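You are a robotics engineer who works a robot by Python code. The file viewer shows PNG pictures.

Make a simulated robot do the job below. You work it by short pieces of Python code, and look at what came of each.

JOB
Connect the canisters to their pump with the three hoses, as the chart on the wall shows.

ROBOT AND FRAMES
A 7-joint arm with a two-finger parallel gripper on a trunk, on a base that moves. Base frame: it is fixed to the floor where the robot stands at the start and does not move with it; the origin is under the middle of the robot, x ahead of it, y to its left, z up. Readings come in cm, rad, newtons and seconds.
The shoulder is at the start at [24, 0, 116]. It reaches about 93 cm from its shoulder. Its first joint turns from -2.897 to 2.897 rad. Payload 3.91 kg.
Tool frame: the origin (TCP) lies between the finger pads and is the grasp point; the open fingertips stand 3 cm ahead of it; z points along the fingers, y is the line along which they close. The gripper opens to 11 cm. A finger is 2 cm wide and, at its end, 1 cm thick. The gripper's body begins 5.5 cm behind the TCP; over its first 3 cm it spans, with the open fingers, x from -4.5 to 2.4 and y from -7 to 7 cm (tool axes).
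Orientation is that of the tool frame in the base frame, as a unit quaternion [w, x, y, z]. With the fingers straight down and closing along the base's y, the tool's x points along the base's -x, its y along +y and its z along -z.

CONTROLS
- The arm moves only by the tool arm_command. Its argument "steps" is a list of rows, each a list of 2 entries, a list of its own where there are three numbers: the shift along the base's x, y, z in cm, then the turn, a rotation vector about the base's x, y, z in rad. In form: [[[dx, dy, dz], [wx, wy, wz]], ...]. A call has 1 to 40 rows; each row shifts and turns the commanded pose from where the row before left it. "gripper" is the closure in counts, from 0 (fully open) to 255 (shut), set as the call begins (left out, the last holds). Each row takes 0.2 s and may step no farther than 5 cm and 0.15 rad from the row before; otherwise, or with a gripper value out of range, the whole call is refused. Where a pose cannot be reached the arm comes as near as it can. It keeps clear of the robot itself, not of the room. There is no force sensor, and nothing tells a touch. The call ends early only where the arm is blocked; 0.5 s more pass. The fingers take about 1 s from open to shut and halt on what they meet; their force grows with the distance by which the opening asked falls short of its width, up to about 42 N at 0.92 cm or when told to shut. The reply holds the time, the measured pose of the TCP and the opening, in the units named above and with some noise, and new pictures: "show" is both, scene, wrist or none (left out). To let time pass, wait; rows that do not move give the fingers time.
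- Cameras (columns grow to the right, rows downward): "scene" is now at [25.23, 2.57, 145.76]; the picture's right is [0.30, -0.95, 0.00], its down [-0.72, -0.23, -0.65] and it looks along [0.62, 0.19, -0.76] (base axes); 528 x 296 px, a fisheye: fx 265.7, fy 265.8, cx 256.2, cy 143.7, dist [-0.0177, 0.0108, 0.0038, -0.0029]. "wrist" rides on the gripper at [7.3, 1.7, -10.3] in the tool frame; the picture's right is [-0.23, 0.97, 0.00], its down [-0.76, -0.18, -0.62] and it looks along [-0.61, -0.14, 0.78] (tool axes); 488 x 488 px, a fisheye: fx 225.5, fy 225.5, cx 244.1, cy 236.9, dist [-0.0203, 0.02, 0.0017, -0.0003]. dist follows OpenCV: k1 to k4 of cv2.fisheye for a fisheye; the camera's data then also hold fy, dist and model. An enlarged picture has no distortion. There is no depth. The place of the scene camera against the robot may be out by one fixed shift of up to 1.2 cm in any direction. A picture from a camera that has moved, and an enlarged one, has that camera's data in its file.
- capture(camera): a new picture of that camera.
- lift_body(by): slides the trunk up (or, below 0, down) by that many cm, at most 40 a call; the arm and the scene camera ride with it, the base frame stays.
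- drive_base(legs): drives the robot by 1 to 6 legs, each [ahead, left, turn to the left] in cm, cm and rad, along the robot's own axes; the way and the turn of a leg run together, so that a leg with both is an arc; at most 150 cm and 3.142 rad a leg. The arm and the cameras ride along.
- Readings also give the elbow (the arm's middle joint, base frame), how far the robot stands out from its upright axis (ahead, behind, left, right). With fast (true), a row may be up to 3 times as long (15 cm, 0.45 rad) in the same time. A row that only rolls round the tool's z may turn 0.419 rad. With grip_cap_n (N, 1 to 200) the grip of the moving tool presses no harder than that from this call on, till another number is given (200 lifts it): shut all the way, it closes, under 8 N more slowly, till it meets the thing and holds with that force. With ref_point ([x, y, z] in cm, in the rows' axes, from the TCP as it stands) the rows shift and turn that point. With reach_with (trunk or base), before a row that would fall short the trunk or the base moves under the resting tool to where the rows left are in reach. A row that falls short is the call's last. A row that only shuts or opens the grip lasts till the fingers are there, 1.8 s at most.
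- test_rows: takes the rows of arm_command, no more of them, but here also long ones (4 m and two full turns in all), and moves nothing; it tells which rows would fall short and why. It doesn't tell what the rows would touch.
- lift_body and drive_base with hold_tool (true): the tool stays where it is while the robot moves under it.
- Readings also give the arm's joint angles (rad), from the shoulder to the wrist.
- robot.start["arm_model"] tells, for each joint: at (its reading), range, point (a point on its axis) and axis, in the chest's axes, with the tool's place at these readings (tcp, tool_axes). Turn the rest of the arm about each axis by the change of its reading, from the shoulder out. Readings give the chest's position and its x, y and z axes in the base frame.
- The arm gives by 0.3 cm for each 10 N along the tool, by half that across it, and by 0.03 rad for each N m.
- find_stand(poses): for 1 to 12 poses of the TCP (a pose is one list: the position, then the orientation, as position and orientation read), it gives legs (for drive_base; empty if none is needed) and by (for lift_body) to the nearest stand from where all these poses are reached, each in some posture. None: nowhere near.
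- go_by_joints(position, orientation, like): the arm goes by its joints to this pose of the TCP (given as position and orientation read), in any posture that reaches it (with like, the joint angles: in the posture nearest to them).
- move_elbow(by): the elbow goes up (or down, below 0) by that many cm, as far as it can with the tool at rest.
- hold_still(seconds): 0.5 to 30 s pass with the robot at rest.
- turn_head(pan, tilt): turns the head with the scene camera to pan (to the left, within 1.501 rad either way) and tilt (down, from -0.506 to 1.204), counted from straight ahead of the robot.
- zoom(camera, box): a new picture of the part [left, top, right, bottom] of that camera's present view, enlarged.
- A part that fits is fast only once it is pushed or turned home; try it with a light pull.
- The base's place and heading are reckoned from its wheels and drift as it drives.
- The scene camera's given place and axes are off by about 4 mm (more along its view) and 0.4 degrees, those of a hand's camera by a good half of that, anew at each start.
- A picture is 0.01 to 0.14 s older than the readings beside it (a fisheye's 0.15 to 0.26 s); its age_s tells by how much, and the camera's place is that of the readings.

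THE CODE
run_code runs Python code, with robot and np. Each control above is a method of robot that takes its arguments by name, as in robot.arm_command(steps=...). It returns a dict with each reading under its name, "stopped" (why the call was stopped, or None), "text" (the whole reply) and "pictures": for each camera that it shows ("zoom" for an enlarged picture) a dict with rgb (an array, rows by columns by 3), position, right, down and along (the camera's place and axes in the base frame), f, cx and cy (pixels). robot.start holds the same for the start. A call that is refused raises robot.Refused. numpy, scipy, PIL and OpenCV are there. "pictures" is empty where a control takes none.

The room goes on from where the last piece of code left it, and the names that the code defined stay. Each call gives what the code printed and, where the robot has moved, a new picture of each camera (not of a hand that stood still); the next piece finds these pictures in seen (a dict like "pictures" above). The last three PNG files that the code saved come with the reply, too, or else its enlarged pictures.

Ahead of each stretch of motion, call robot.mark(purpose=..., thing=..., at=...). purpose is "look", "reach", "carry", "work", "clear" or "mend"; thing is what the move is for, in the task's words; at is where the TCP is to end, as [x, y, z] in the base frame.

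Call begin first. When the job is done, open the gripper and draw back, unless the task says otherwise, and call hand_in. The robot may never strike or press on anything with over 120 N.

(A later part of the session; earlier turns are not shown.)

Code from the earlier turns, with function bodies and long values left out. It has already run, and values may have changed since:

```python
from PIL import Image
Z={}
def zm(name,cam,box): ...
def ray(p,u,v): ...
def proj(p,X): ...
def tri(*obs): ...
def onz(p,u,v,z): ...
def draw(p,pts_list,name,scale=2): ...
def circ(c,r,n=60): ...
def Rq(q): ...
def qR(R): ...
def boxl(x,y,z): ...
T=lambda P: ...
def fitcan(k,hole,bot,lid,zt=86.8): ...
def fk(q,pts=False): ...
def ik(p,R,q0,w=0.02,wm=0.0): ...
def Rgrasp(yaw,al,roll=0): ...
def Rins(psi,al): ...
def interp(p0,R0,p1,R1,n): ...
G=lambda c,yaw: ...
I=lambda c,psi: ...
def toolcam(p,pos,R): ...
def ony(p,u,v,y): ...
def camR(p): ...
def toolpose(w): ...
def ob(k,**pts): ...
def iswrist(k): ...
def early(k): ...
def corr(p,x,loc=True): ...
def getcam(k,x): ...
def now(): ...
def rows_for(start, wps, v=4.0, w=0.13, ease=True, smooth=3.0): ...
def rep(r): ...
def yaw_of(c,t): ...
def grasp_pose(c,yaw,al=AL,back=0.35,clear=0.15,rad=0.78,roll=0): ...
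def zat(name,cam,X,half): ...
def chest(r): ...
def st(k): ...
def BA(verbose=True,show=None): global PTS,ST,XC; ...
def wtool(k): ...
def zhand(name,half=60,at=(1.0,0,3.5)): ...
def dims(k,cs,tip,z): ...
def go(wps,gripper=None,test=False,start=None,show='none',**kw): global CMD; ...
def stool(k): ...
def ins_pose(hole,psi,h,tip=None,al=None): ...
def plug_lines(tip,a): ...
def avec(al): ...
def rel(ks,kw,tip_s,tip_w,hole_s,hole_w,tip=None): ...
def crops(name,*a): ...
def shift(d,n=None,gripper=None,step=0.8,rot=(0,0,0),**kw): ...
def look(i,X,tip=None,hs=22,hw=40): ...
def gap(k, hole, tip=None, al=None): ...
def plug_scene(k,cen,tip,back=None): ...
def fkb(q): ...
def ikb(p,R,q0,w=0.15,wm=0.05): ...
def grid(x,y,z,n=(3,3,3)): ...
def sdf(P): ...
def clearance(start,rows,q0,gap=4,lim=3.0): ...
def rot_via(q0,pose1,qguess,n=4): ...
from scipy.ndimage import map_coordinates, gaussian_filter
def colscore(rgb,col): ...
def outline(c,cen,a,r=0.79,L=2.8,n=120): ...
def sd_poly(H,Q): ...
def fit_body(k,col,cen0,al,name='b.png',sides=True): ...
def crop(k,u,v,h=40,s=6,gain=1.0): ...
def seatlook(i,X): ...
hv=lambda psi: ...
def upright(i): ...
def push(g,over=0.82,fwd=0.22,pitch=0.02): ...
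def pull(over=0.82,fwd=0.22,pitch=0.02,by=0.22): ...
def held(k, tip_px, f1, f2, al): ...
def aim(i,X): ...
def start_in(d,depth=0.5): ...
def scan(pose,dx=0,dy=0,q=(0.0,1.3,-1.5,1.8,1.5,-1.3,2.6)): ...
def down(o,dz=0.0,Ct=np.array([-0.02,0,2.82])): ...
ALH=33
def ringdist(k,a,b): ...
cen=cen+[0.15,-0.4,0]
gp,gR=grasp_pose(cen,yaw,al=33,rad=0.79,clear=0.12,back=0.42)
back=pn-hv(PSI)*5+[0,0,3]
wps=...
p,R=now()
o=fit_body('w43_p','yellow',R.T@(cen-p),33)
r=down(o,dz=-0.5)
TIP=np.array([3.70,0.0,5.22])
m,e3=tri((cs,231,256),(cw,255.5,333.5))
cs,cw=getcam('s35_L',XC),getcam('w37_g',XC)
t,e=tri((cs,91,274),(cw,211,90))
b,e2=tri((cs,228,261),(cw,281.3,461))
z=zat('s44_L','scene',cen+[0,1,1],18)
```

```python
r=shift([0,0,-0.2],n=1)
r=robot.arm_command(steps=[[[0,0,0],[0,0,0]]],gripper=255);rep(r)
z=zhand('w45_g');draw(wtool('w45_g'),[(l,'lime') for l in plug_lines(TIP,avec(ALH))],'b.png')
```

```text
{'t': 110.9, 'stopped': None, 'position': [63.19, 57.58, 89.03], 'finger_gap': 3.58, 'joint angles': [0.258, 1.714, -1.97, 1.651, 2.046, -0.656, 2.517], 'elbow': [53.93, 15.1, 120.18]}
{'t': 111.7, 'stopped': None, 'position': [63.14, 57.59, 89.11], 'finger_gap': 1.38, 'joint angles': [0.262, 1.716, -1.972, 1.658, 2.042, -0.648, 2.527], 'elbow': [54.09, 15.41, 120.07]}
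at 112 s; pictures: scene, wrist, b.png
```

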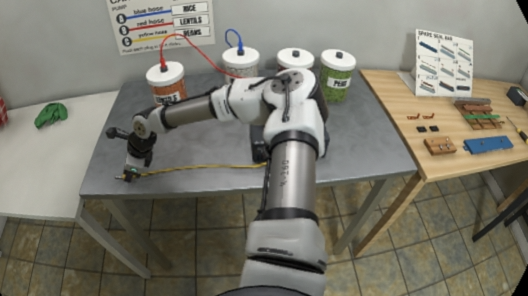

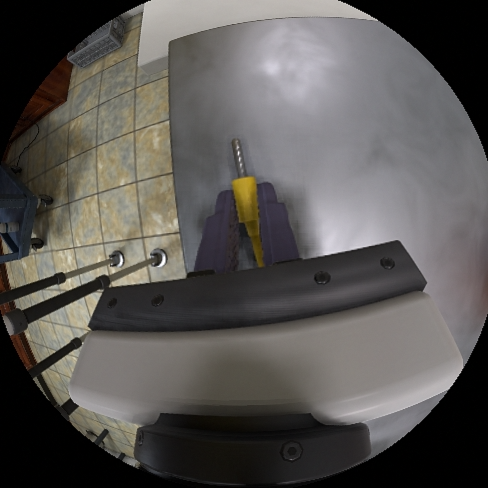

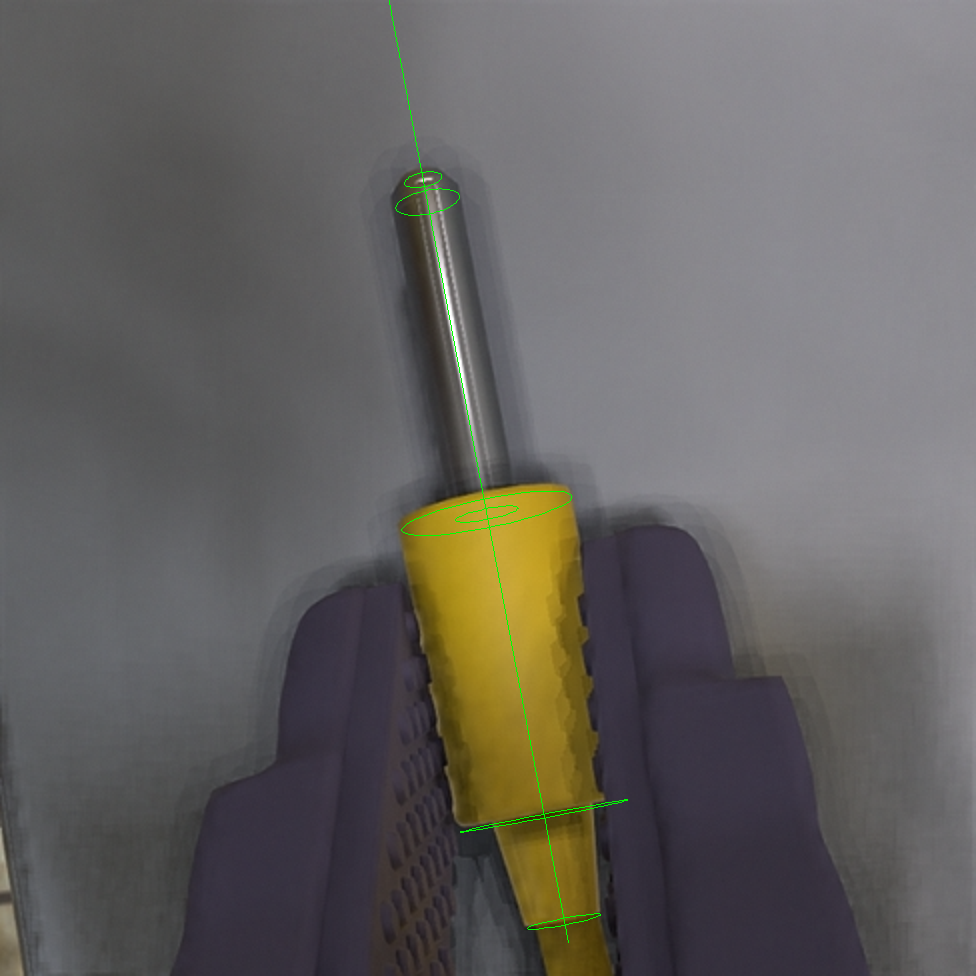

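```python
TIP=np.array([3.75,0.0,5.24]);ALH=33;PSI=24
BE=PTS['BEANS']+[0.05,-0.05,0]
pp,Rp=ins_pose(BE,PSI,1.0);print(pp)
q0=np.array(r['joint angles']);pn,Rn=now()
Rm=Rins(30,33)
via=rot_via(q0,(np.array([72,-6,122.]),Rm),[1.4,1.5,-1.2,1.6,1.7,-1.0,-0.4],n=5)
for v in via:print(v[0],v[1][:,0],v[1][:,2])
wps=[(pn+[0.5,-2,5],Rn),(np.array([64.5,47,103.]),via[0][1]),(np.array([65.5,35,112.]),via[1][1]),(np.array([66.5,22,119.]),via[2][1]),(np.array([68.5,7,122.]),via[3][1]),(np.array([74,-6,122.]),Rm),(np.array([88,-5,119.]),Rp),(pp+[0,0,4],Rp),(pp,Rp)]
rows=rows_for((pn,Rn),wps,w=0.145,v=4.2);q=clearance((pn,Rn),rows,q0,gap=1.5,lim=6);print(robot.test_rows(steps=rows)['text'])
q=clearance(wps[-1],rows_for(wps[-1],[(pp+[0,0,-4],Rp)]),q,gap=1.5,lim=6)
```

```text
[101.051   6.203 111.593]
goal q [ 1.47  1.52 -1.07  1.6   1.91 -1.15 -0.4 ] 0.0
[70.88  49.509 95.267] [-0.544  0.673  0.501] [ 0.037  0.616 -0.787]
[ 76.849  38.353 102.028] [-0.843  0.494  0.214] [ 0.196  0.652 -0.732]
[ 79.734  24.541 108.919] [-0.924  0.307 -0.228] [ 0.378  0.636 -0.673]
[ 78.348   9.213 115.665] [-0.764  0.067 -0.641] [ 0.561  0.558 -0.611]
31 {('fing', 'beans'): (4.5, 30), ('fing', 'table'): (0.8, 0)}
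q end [ 0.58  1.5  -1.02  0.63  1.55 -0.94 -0.56] elbow [ 50.   4. 115.] min marg [1.5  0.4  0.62 0.54 0.83 0.69 0.47]
every row is in reach
4 {('body', 'beans'): (5.8, 3), ('fing', 'beans'): (0.5, 3)}
q end [ 0.6   1.43 -1.01  0.67  1.52 -0.9  -0.58] elbow [ 50.   3. 113.] min marg [2.27 0.68 1.55 0.61 1.32 1.07 2.43]
at 112 s; pictures: scene, wrist
```

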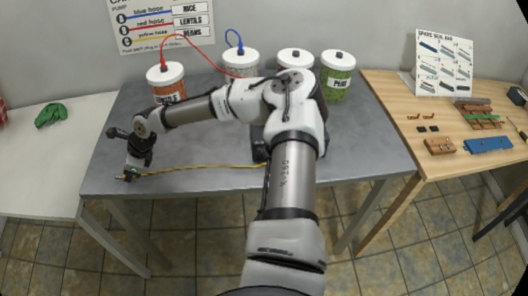

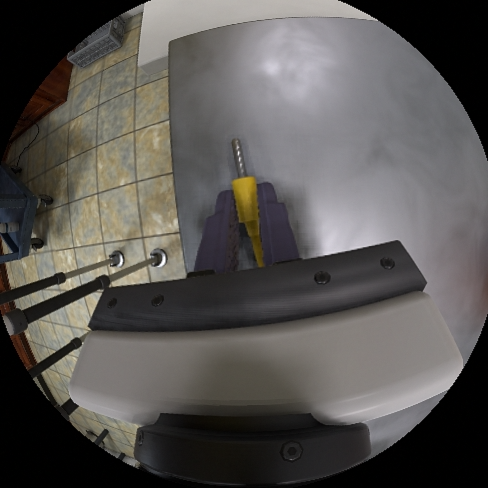

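```python
robot.mark(purpose='carry',thing='yellow hose, plug to the BEANS canister',at=(pp+[0,0,-4]).round(1).tolist())
r=go(wps[:6]+[(np.array([86,-5,119.5]),Rp)],w=0.145,v=4.2)
z=zat('s46_o','scene',[85,3,102],60)
```

```text
{'t': 117.2, 'stopped': None, 'position': [85.88, -5.08, 119.06], 'finger_gap': 1.38, 'joint angles': [1.129, 1.531, -1.115, 1.232, 1.721, -1.047, -0.394], 'elbow': [36.66, -10.12, 116.3]}
err [ 0.02  0.07 -0.5 ] [-0.12 -0.08 -0.44] [-6.2 -1.1 -1.7]
at 117 s; pictures: scene, wrist, 556_zoom.png
```

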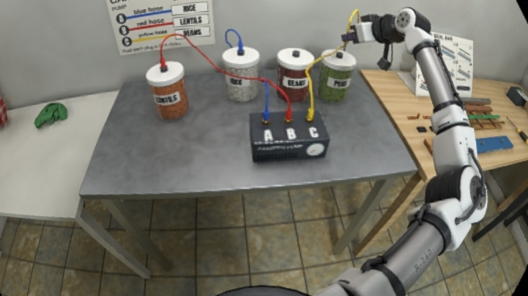

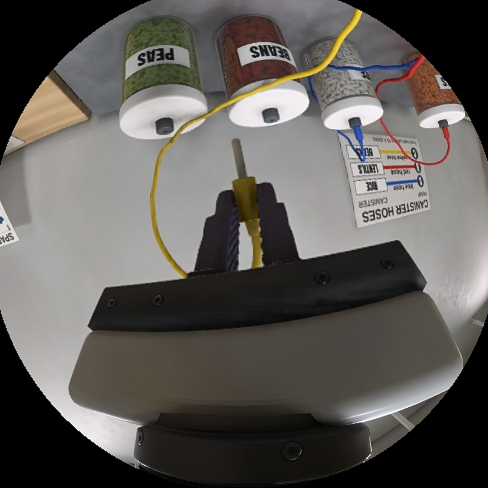

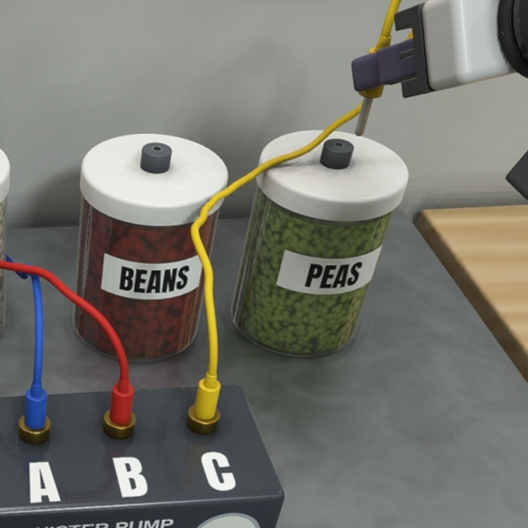

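```python
r=go([(pp+[-3,-2,6],Rp),(pp+[0,0,3],Rp),(pp,Rp)])
aim(47,BE)
```

```text
{'t': 119.5, 'stopped': None, 'position': [101.06, 6.01, 111.75], 'finger_gap': 1.38, 'joint angles': [0.614, 1.534, -1.15, 0.642, 1.691, -0.89, -0.569], 'elbow': [49.97, 2.99, 116.02]}
err [-0.02 -0.21 -0.01] [ 0.01 -0.19  0.16] [ 5.5 -9.   1.3]
model tip px [255.777 278.159] [251.01  276.529] tip [103.24   6.98 105.61] hole px [248.916 300.662] [249.491 198.224]
at 119 s; pictures: scene, wrist, a.png, b.png, c.png
```

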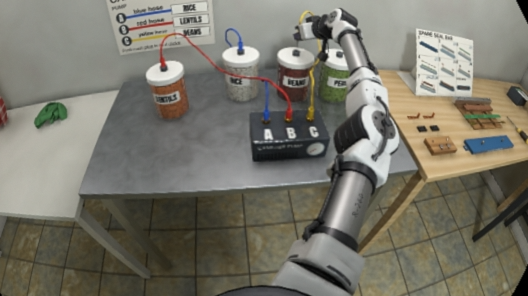

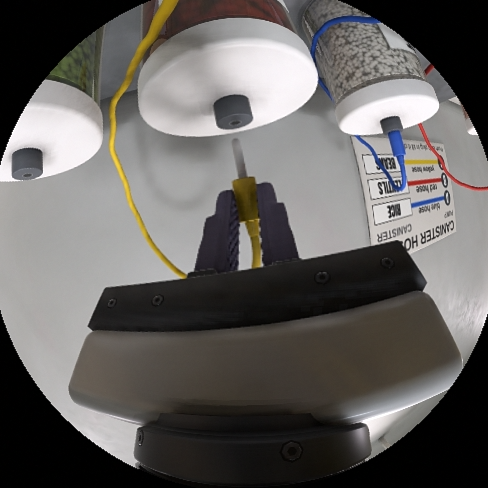

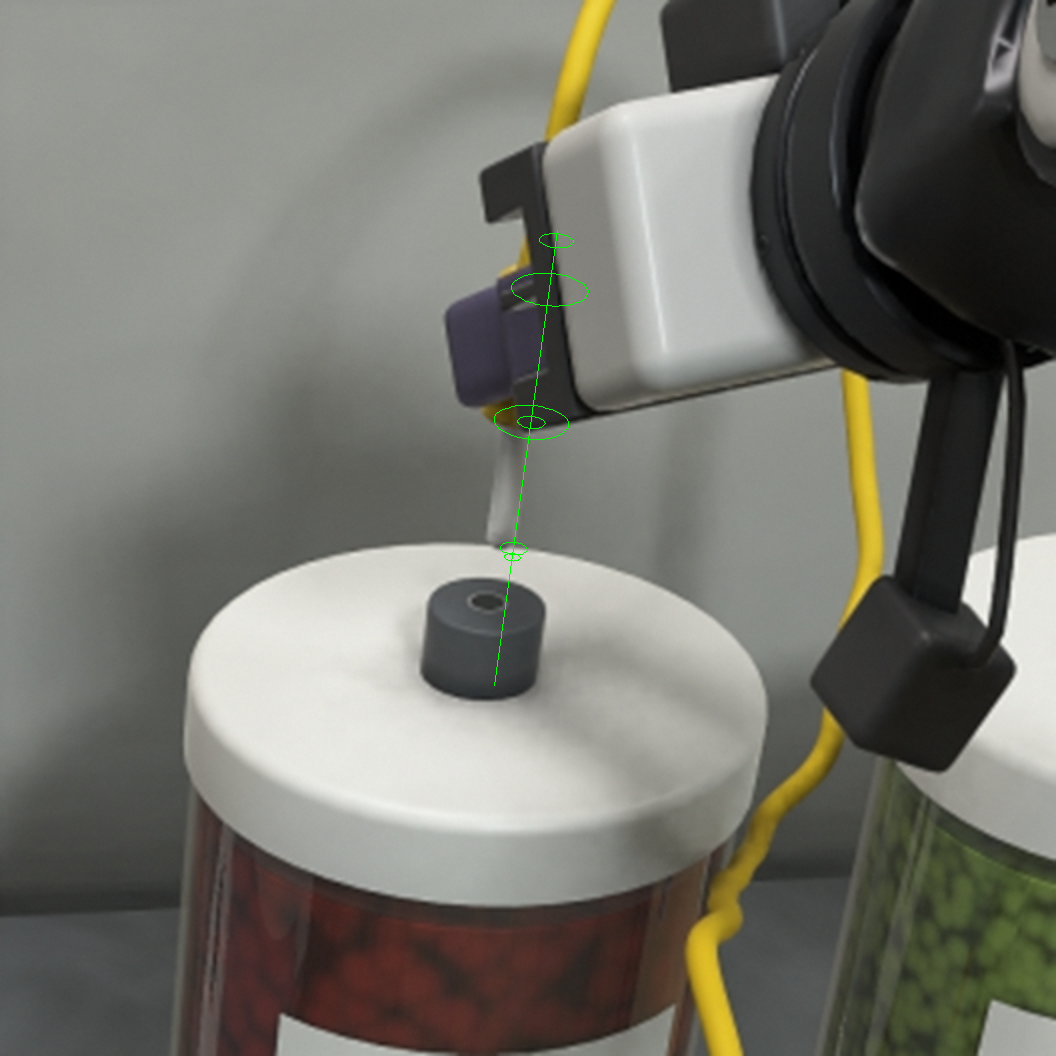

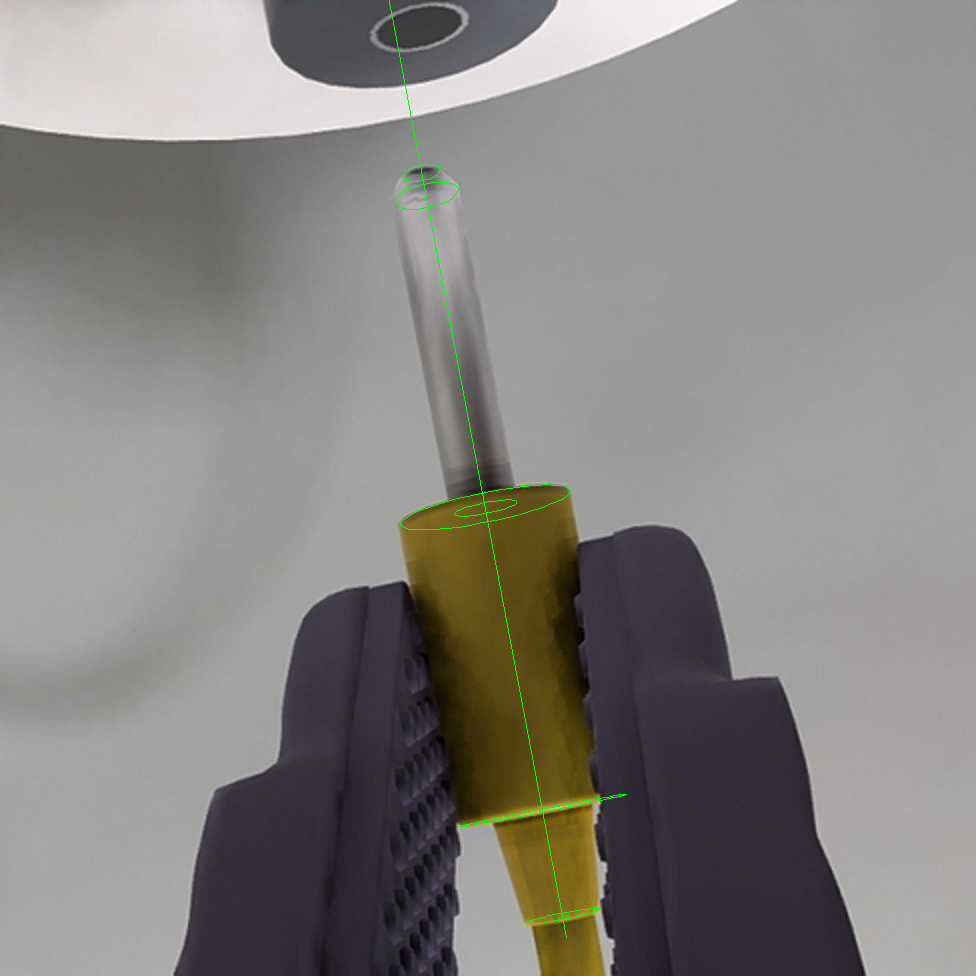

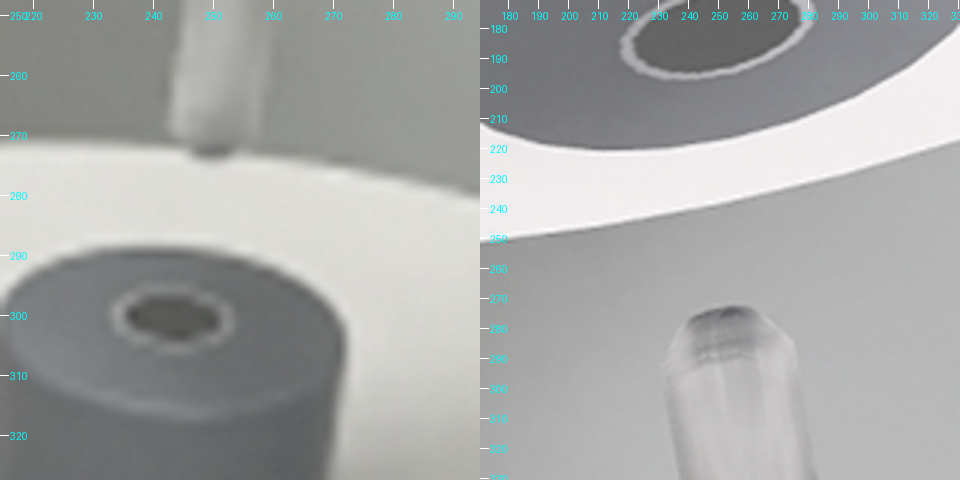

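```python
hw=proj(getcam('w47_g',XC),(lambda o,d:o+15*d)(*ray(getcam('w47_p',XC),419.5/2-.25,27/2-.25)));print(hw)
d=rel('s47_h','w47_g',(249.7,272.3),(251.5,278),(243.3,300.3),tuple(hw))
print(ringdist('w8_g',(220.5,264),(283.5,250.5)),ringdist('w47_g',(217,186.5),(282.3,174)))
```

```text
[249.652 180.835]
scene shift [-0.13 -0.27 -0.18] hole-tip: full [-0.215  0.16  -1.176] [0.0, 0.0] bearings [-0.216  0.161] lateral [0.122 0.223]
0.05427164438586898 0.05451686576241814
at 119 s; pictures: none, as the robot has not moved
```

```python
def sockwidth(k,hole,tip):
    c=wtool(k);a=avec(33);o,d=ray(c,*hole);g=Z[k]['rgb'].astype(float).mean(2)
    e1=tip-o;e1-=a*(e1@a);D=np.linalg.norm(e1);e1/=D;e2=np.cross(a,e1)
    H=o+d*D/(d@e1);az=[[],[]]
    for s in np.linspace(0.3,1.1,9):
        for j,sg in enumerate((1,-1)):
            ts=np.linspace(0.95,1.55,121);X=H+a*s+sg*ts[:,None]*e2;uv=proj(c,X);v=map_coordinates(g,[uv[:,1],uv[:,0]],order=1)
            lo,hi=v[:15].mean(),v[-15:].mean();i=np.argmax(v>(lo+hi)/2);t=np.interp((lo+hi)/2,v[i-1:i+1],ts[i-1:i+1]);P=H+a*s+sg*t*e2-o;az[j].append(np.arctan2(P@e2,P@e1))
    A,B=np.median(az[0]),np.median(az[1]);return D,np.sin((A-B)/2),(A+B)/2*D
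for k,h,t in (('w9_g',(235,198),[3.70,-0.01,5.21]),('w40_g',(251,257.5),[3.72,0,5.25]),('w8_g',(252,257.5),[3.70,-0.01,5.21]),('w39_g',(242,191),[3.72,0,5.25]),('w47_g',tuple(hw),TIP)):
    D,s,l=sockwidth(k,h,np.array(t));print(k,round(D,3),round(s*D,4),'depth beyond the pin for r=1.2:',round(1.2/s-D,3),round(l,3))
```

```text
w9_g 15.062 1.2957 depth beyond the pin for r=1.2: -1.113 0.02
w40_g 15.084 1.2969 depth beyond the pin for r=1.2: -1.127 -0.013
w8_g 15.062 1.2934 depth beyond the pin for r=1.2: -1.087 -0.054
w39_g 15.084 1.3379 depth beyond the pin for r=1.2: -1.555 -0.005
w47_g 15.059 1.3126 depth beyond the pin for r=1.2: -1.292 -0.218
at 119 s; pictures: none, as the robot has not moved
```

```python
robot.mark(purpose='work',thing='yellow hose, plug into the BEANS canister',at=(now()[0]+[-.24,.15,-4.2]).round(1).tolist())
r=start_in([-0.235,0.148,-1.17],depth=0.55)
look(48,BE,tip=TIP-0.5*avec(ALH))
```

```text
{'t': 121.7, 'stopped': None, 'position': [100.72, 6.26, 110.04], 'finger_gap': 1.38, 'joint angles': [0.63, 1.506, -1.161, 0.684, 1.665, -0.876, -0.546], 'elbow': [49.68, 2.21, 115.5]}
model tip px [259.592 279.1  ] [252.011 271.589] tip [103.02   7.11 104.48] hole px [258.343 274.563] [253.712 285.401]
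at 122 s; pictures: scene, wrist, 579_zoom.png, 582_zoom.png
```

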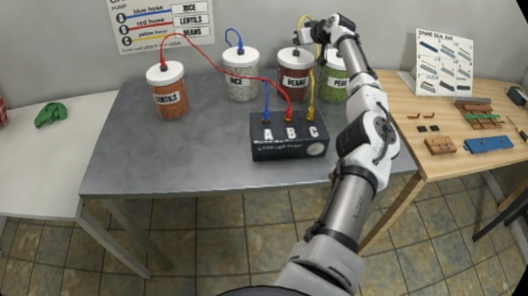

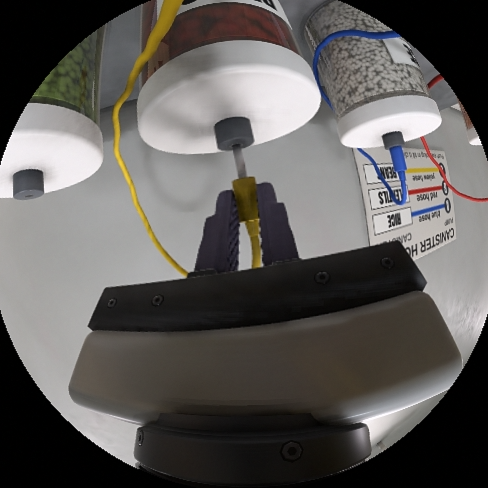

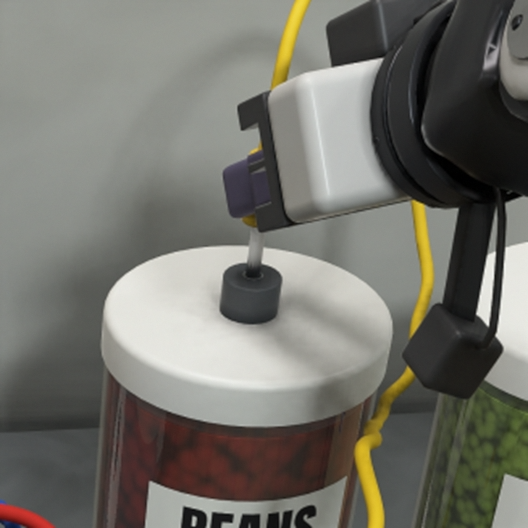

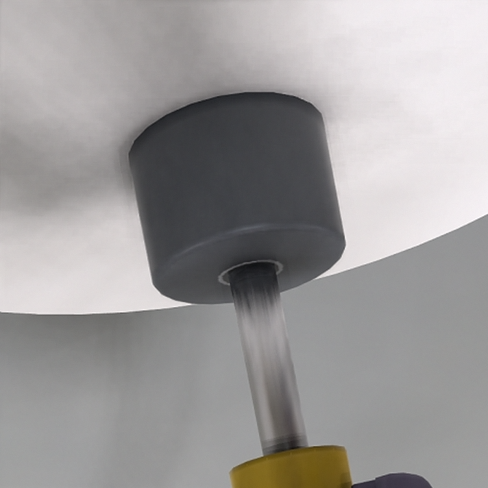

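```python
g=gap('w48_g',(251,273.5));print(g)
r=push(g[0],over=0.82);seatlook(49,BE)
```

```text
(np.float64(2.4786420326447574), array([-0.001,  0.018,  0.001]))
{'t': 123.4, 'stopped': None, 'position': [100.75, 6.3, 107.58], 'finger_gap': 1.38, 'joint angles': [0.627, 1.466, -1.155, 0.682, 1.644, -0.853, -0.56], 'elbow': [49.87, 2.48, 113.69]}
model tip px [258.082 274.368] [247.064 265.035] tip [103.02   7.13 104.39] hole px [257.528 268.025] [248.116 282.618]
[100.88   6.19 107.4 ] [2.9 4.2 1.6]
at 123 s; pictures: scene, wrist, b.png, a.png
```

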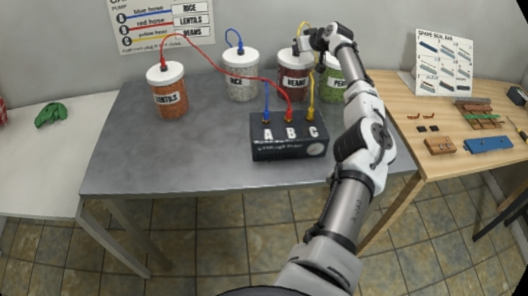

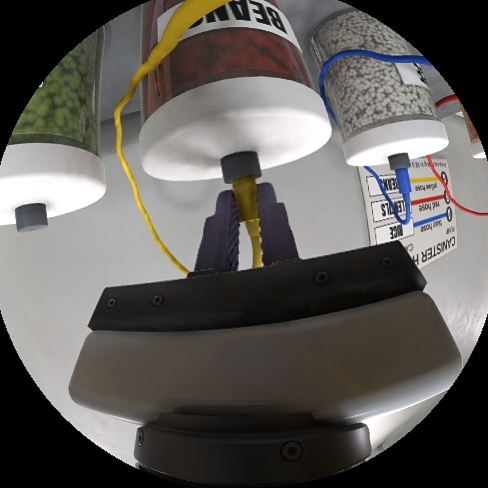

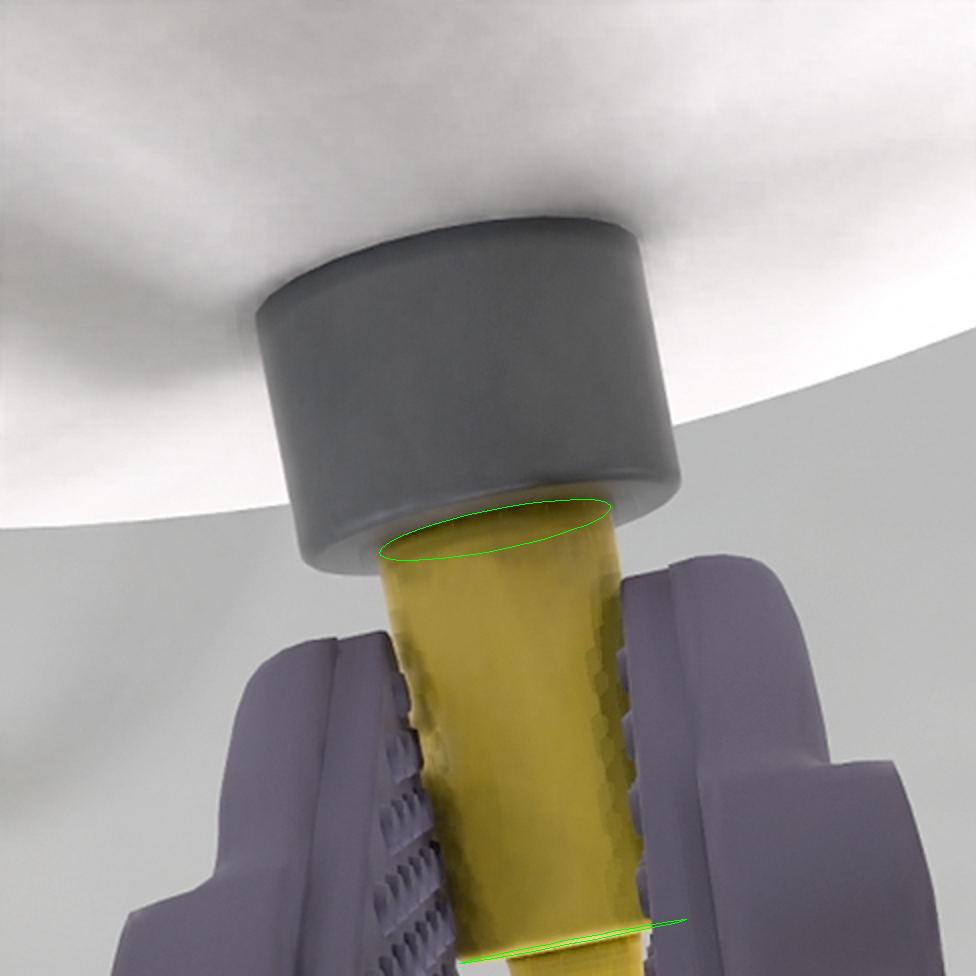

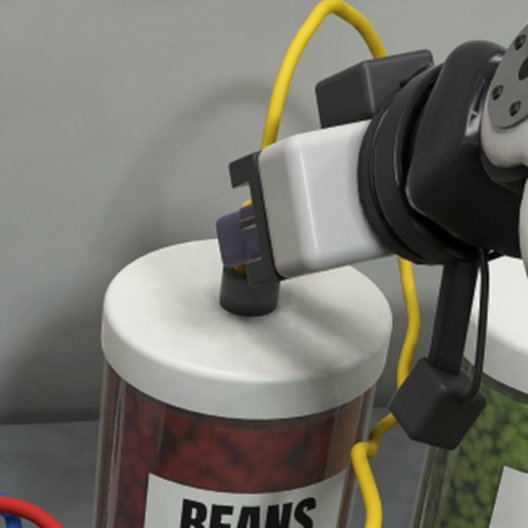

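```python
r=pull(over=0.82,by=0.2);seatlook(50,BE)
```

```text
{'t': 124.2, 'stopped': None, 'position': [100.75, 6.27, 107.57], 'finger_gap': 1.38, 'joint angles': [0.639, 1.484, -1.201, 0.688, 1.702, -0.843, -0.571], 'elbow': [49.51, 2.22, 114.11]}
model tip px [261.664 281.937] [247.064 265.035] tip [103.01   7.07 104.57] hole px [259.235 279.337] [249.596 269.155]
[100.88   6.11 107.57] [-4.6  2.9 -1.7]
at 124 s; pictures: scene, wrist, b.png, a.png
```

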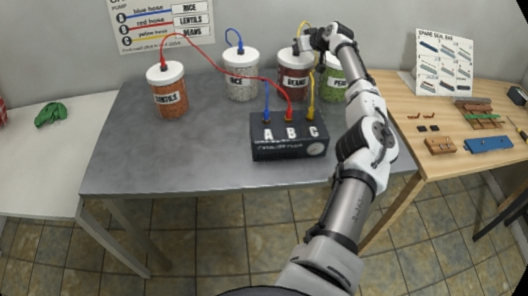

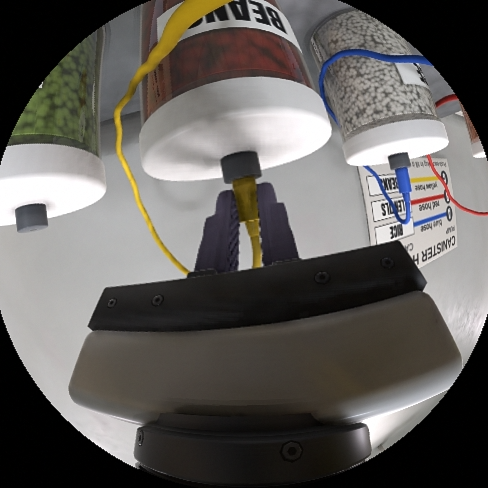

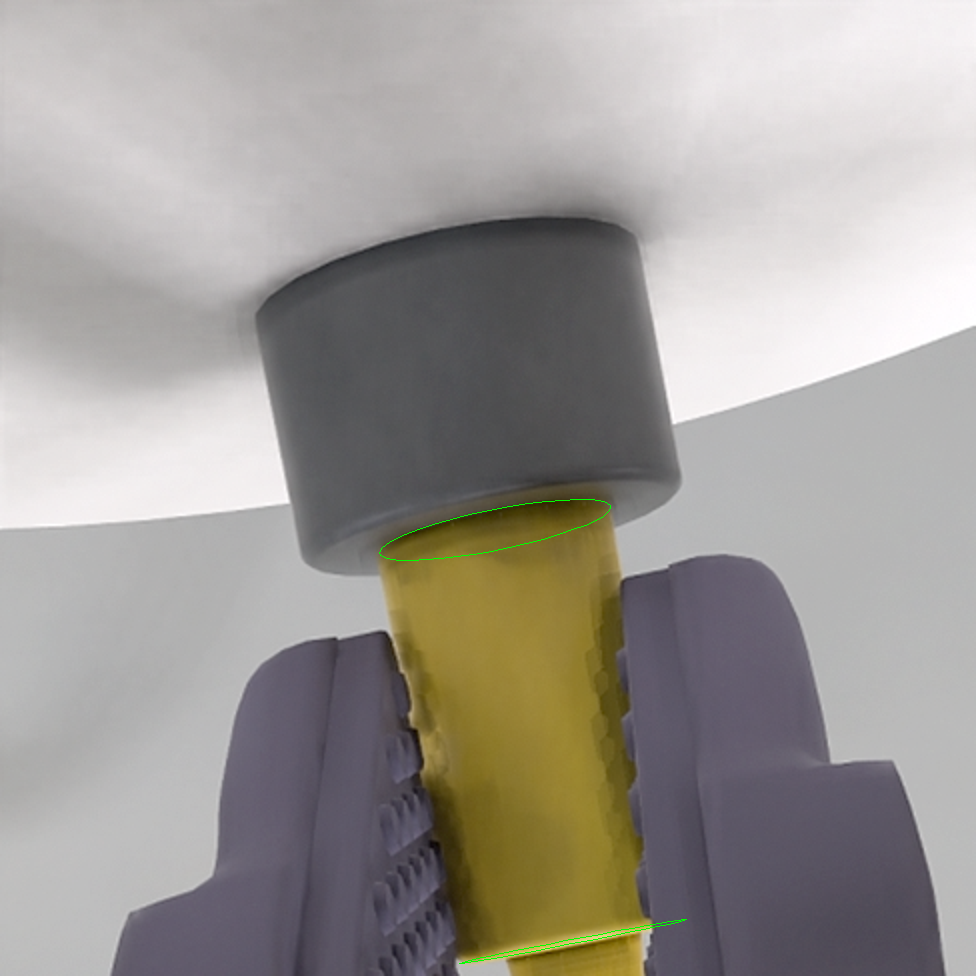

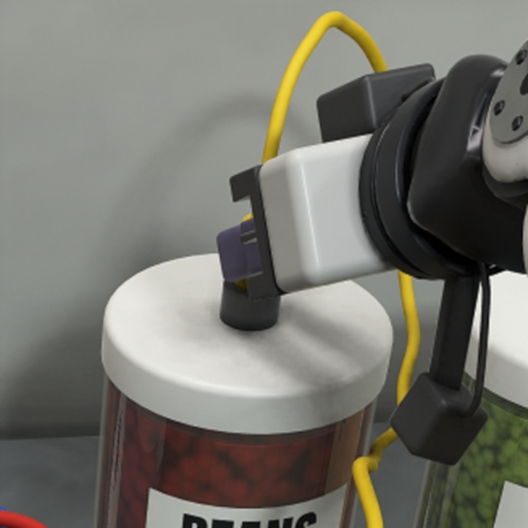

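```python
pn,Rn=now();end=np.array([74,-10,124.])
robot.mark(purpose='clear',thing='yellow hose, plug in the BEANS canister',at=end.tolist())
r=robot.arm_command(steps=[[[0,0,0],[0,0,0]]],gripper=172);rep(r)
r=go([(pn-hv(PSI)*7+[0,0,6],Rn)],smooth=2)
r=go([(np.array([84,-3,121.]),Rn),(end,Rn)],gripper=0,smooth=2)
z=zat('s51_all','scene',[90,26,102],105)
z=zat('s51_pump','scene',PTS['B']+[0,0,2],34)
z=zat('s51_lids','scene',(PTS['BEANS']+PTS['RICE'])/2,45)
```

```text
{'t': 125.0, 'stopped': None, 'position': [100.67, 6.24, 107.88], 'finger_gap': 3.6, 'joint angles': [0.646, 1.482, -1.201, 0.705, 1.698, -0.836, -0.564], 'elbow': [49.28, 1.93, 114.16]}
{'t': 126.6, 'stopped': None, 'position': [94.53, 3.19, 113.62], 'finger_gap': 3.6, 'joint angles': [0.881, 1.513, -1.192, 1.049, 1.644, -0.923, -0.368], 'elbow': [44.14, -4.46, 115.28]}
err [ 0.14 -0.13 -0.15] [ 0.05 -0.07  0.05] [-0.9  2.7 -1.1]
{'t': 128.7, 'stopped': None, 'position': [73.67, -9.93, 124.2], 'finger_gap': 10.98, 'joint angles': [1.415, 1.534, -1.016, 1.471, 1.836, -1.187, -0.37], 'elbow': [26.88, -13.86, 117.17]}
err [-0.03  0.    0.12] [-0.33  0.07  0.2 ] [ 6.1 -2.3 -2.3]
at 129 s; pictures: scene, wrist, 613_zoom.png, 616_zoom.png, 619_zoom.png
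```

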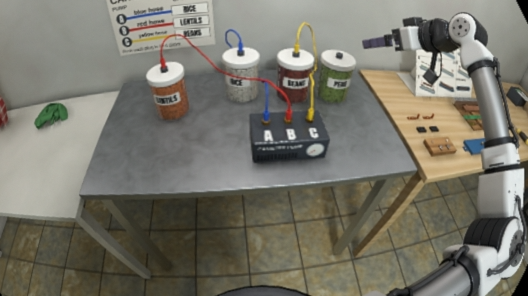

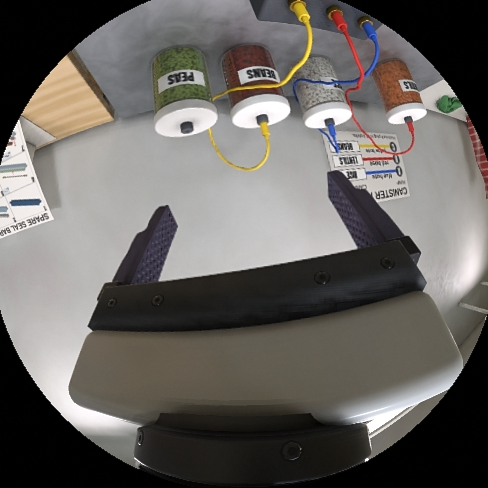

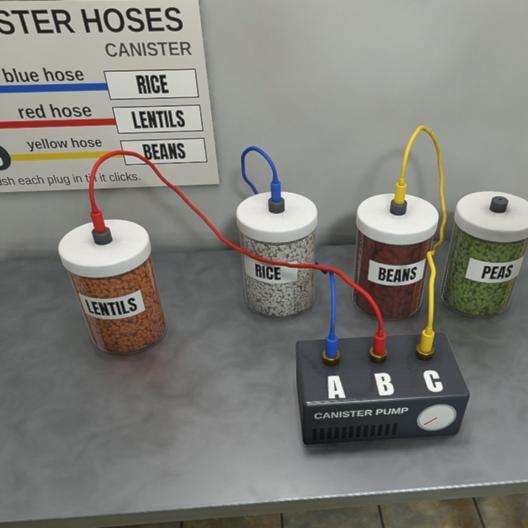

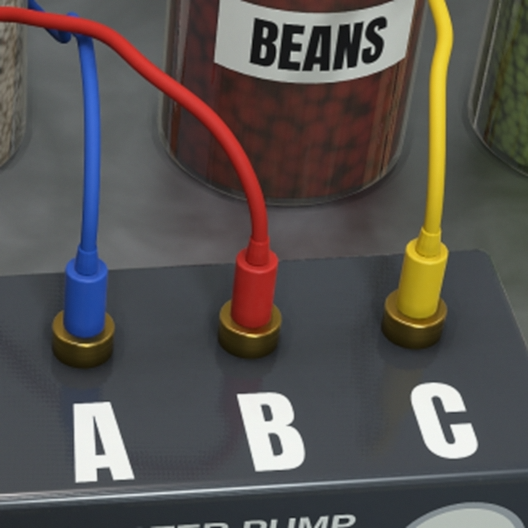

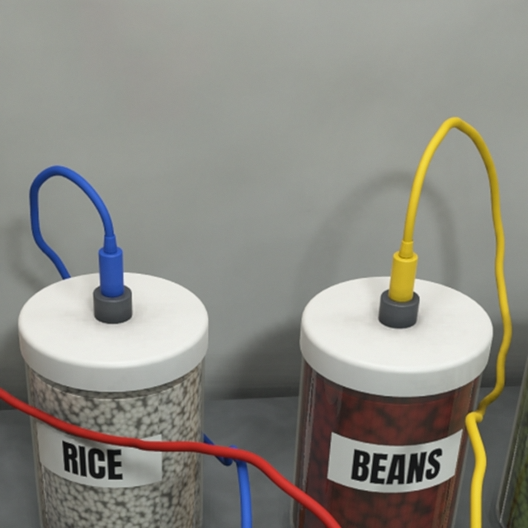

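```python
z=zat('s52_len','scene',PTS['LEN']+[0,0,1],20)
z=zat('w52_rl','wrist',PTS['RICE']+[0,0,1],22)
z=zat('w52_b','wrist',PTS['BEANS']+[0,0,1],22)
```

```text
at 129 s; pictures: 623_zoom.png, 626_zoom.png, 628_zoom.png
```

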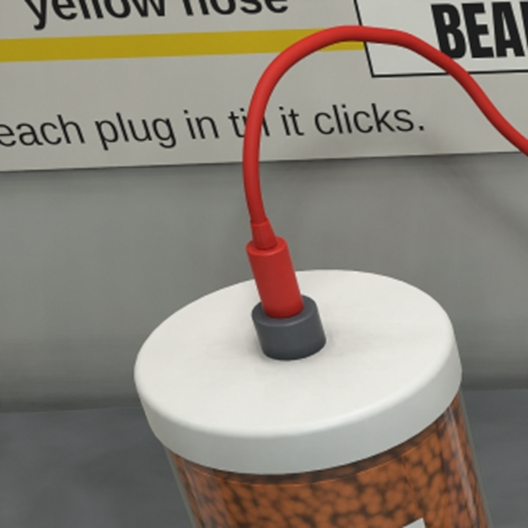

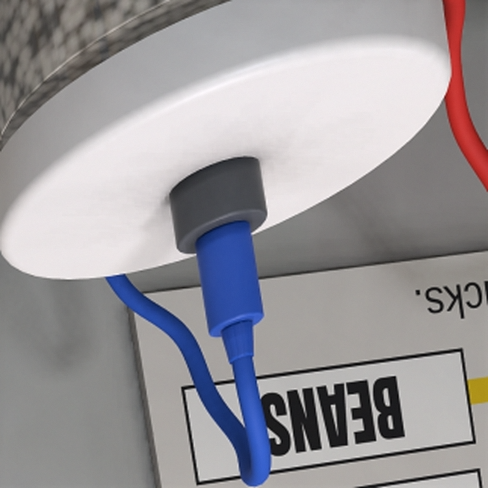

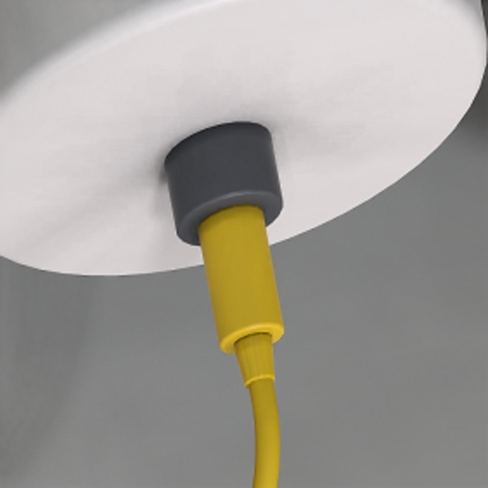

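Request:
hand_in()

```text
Handed in.
```

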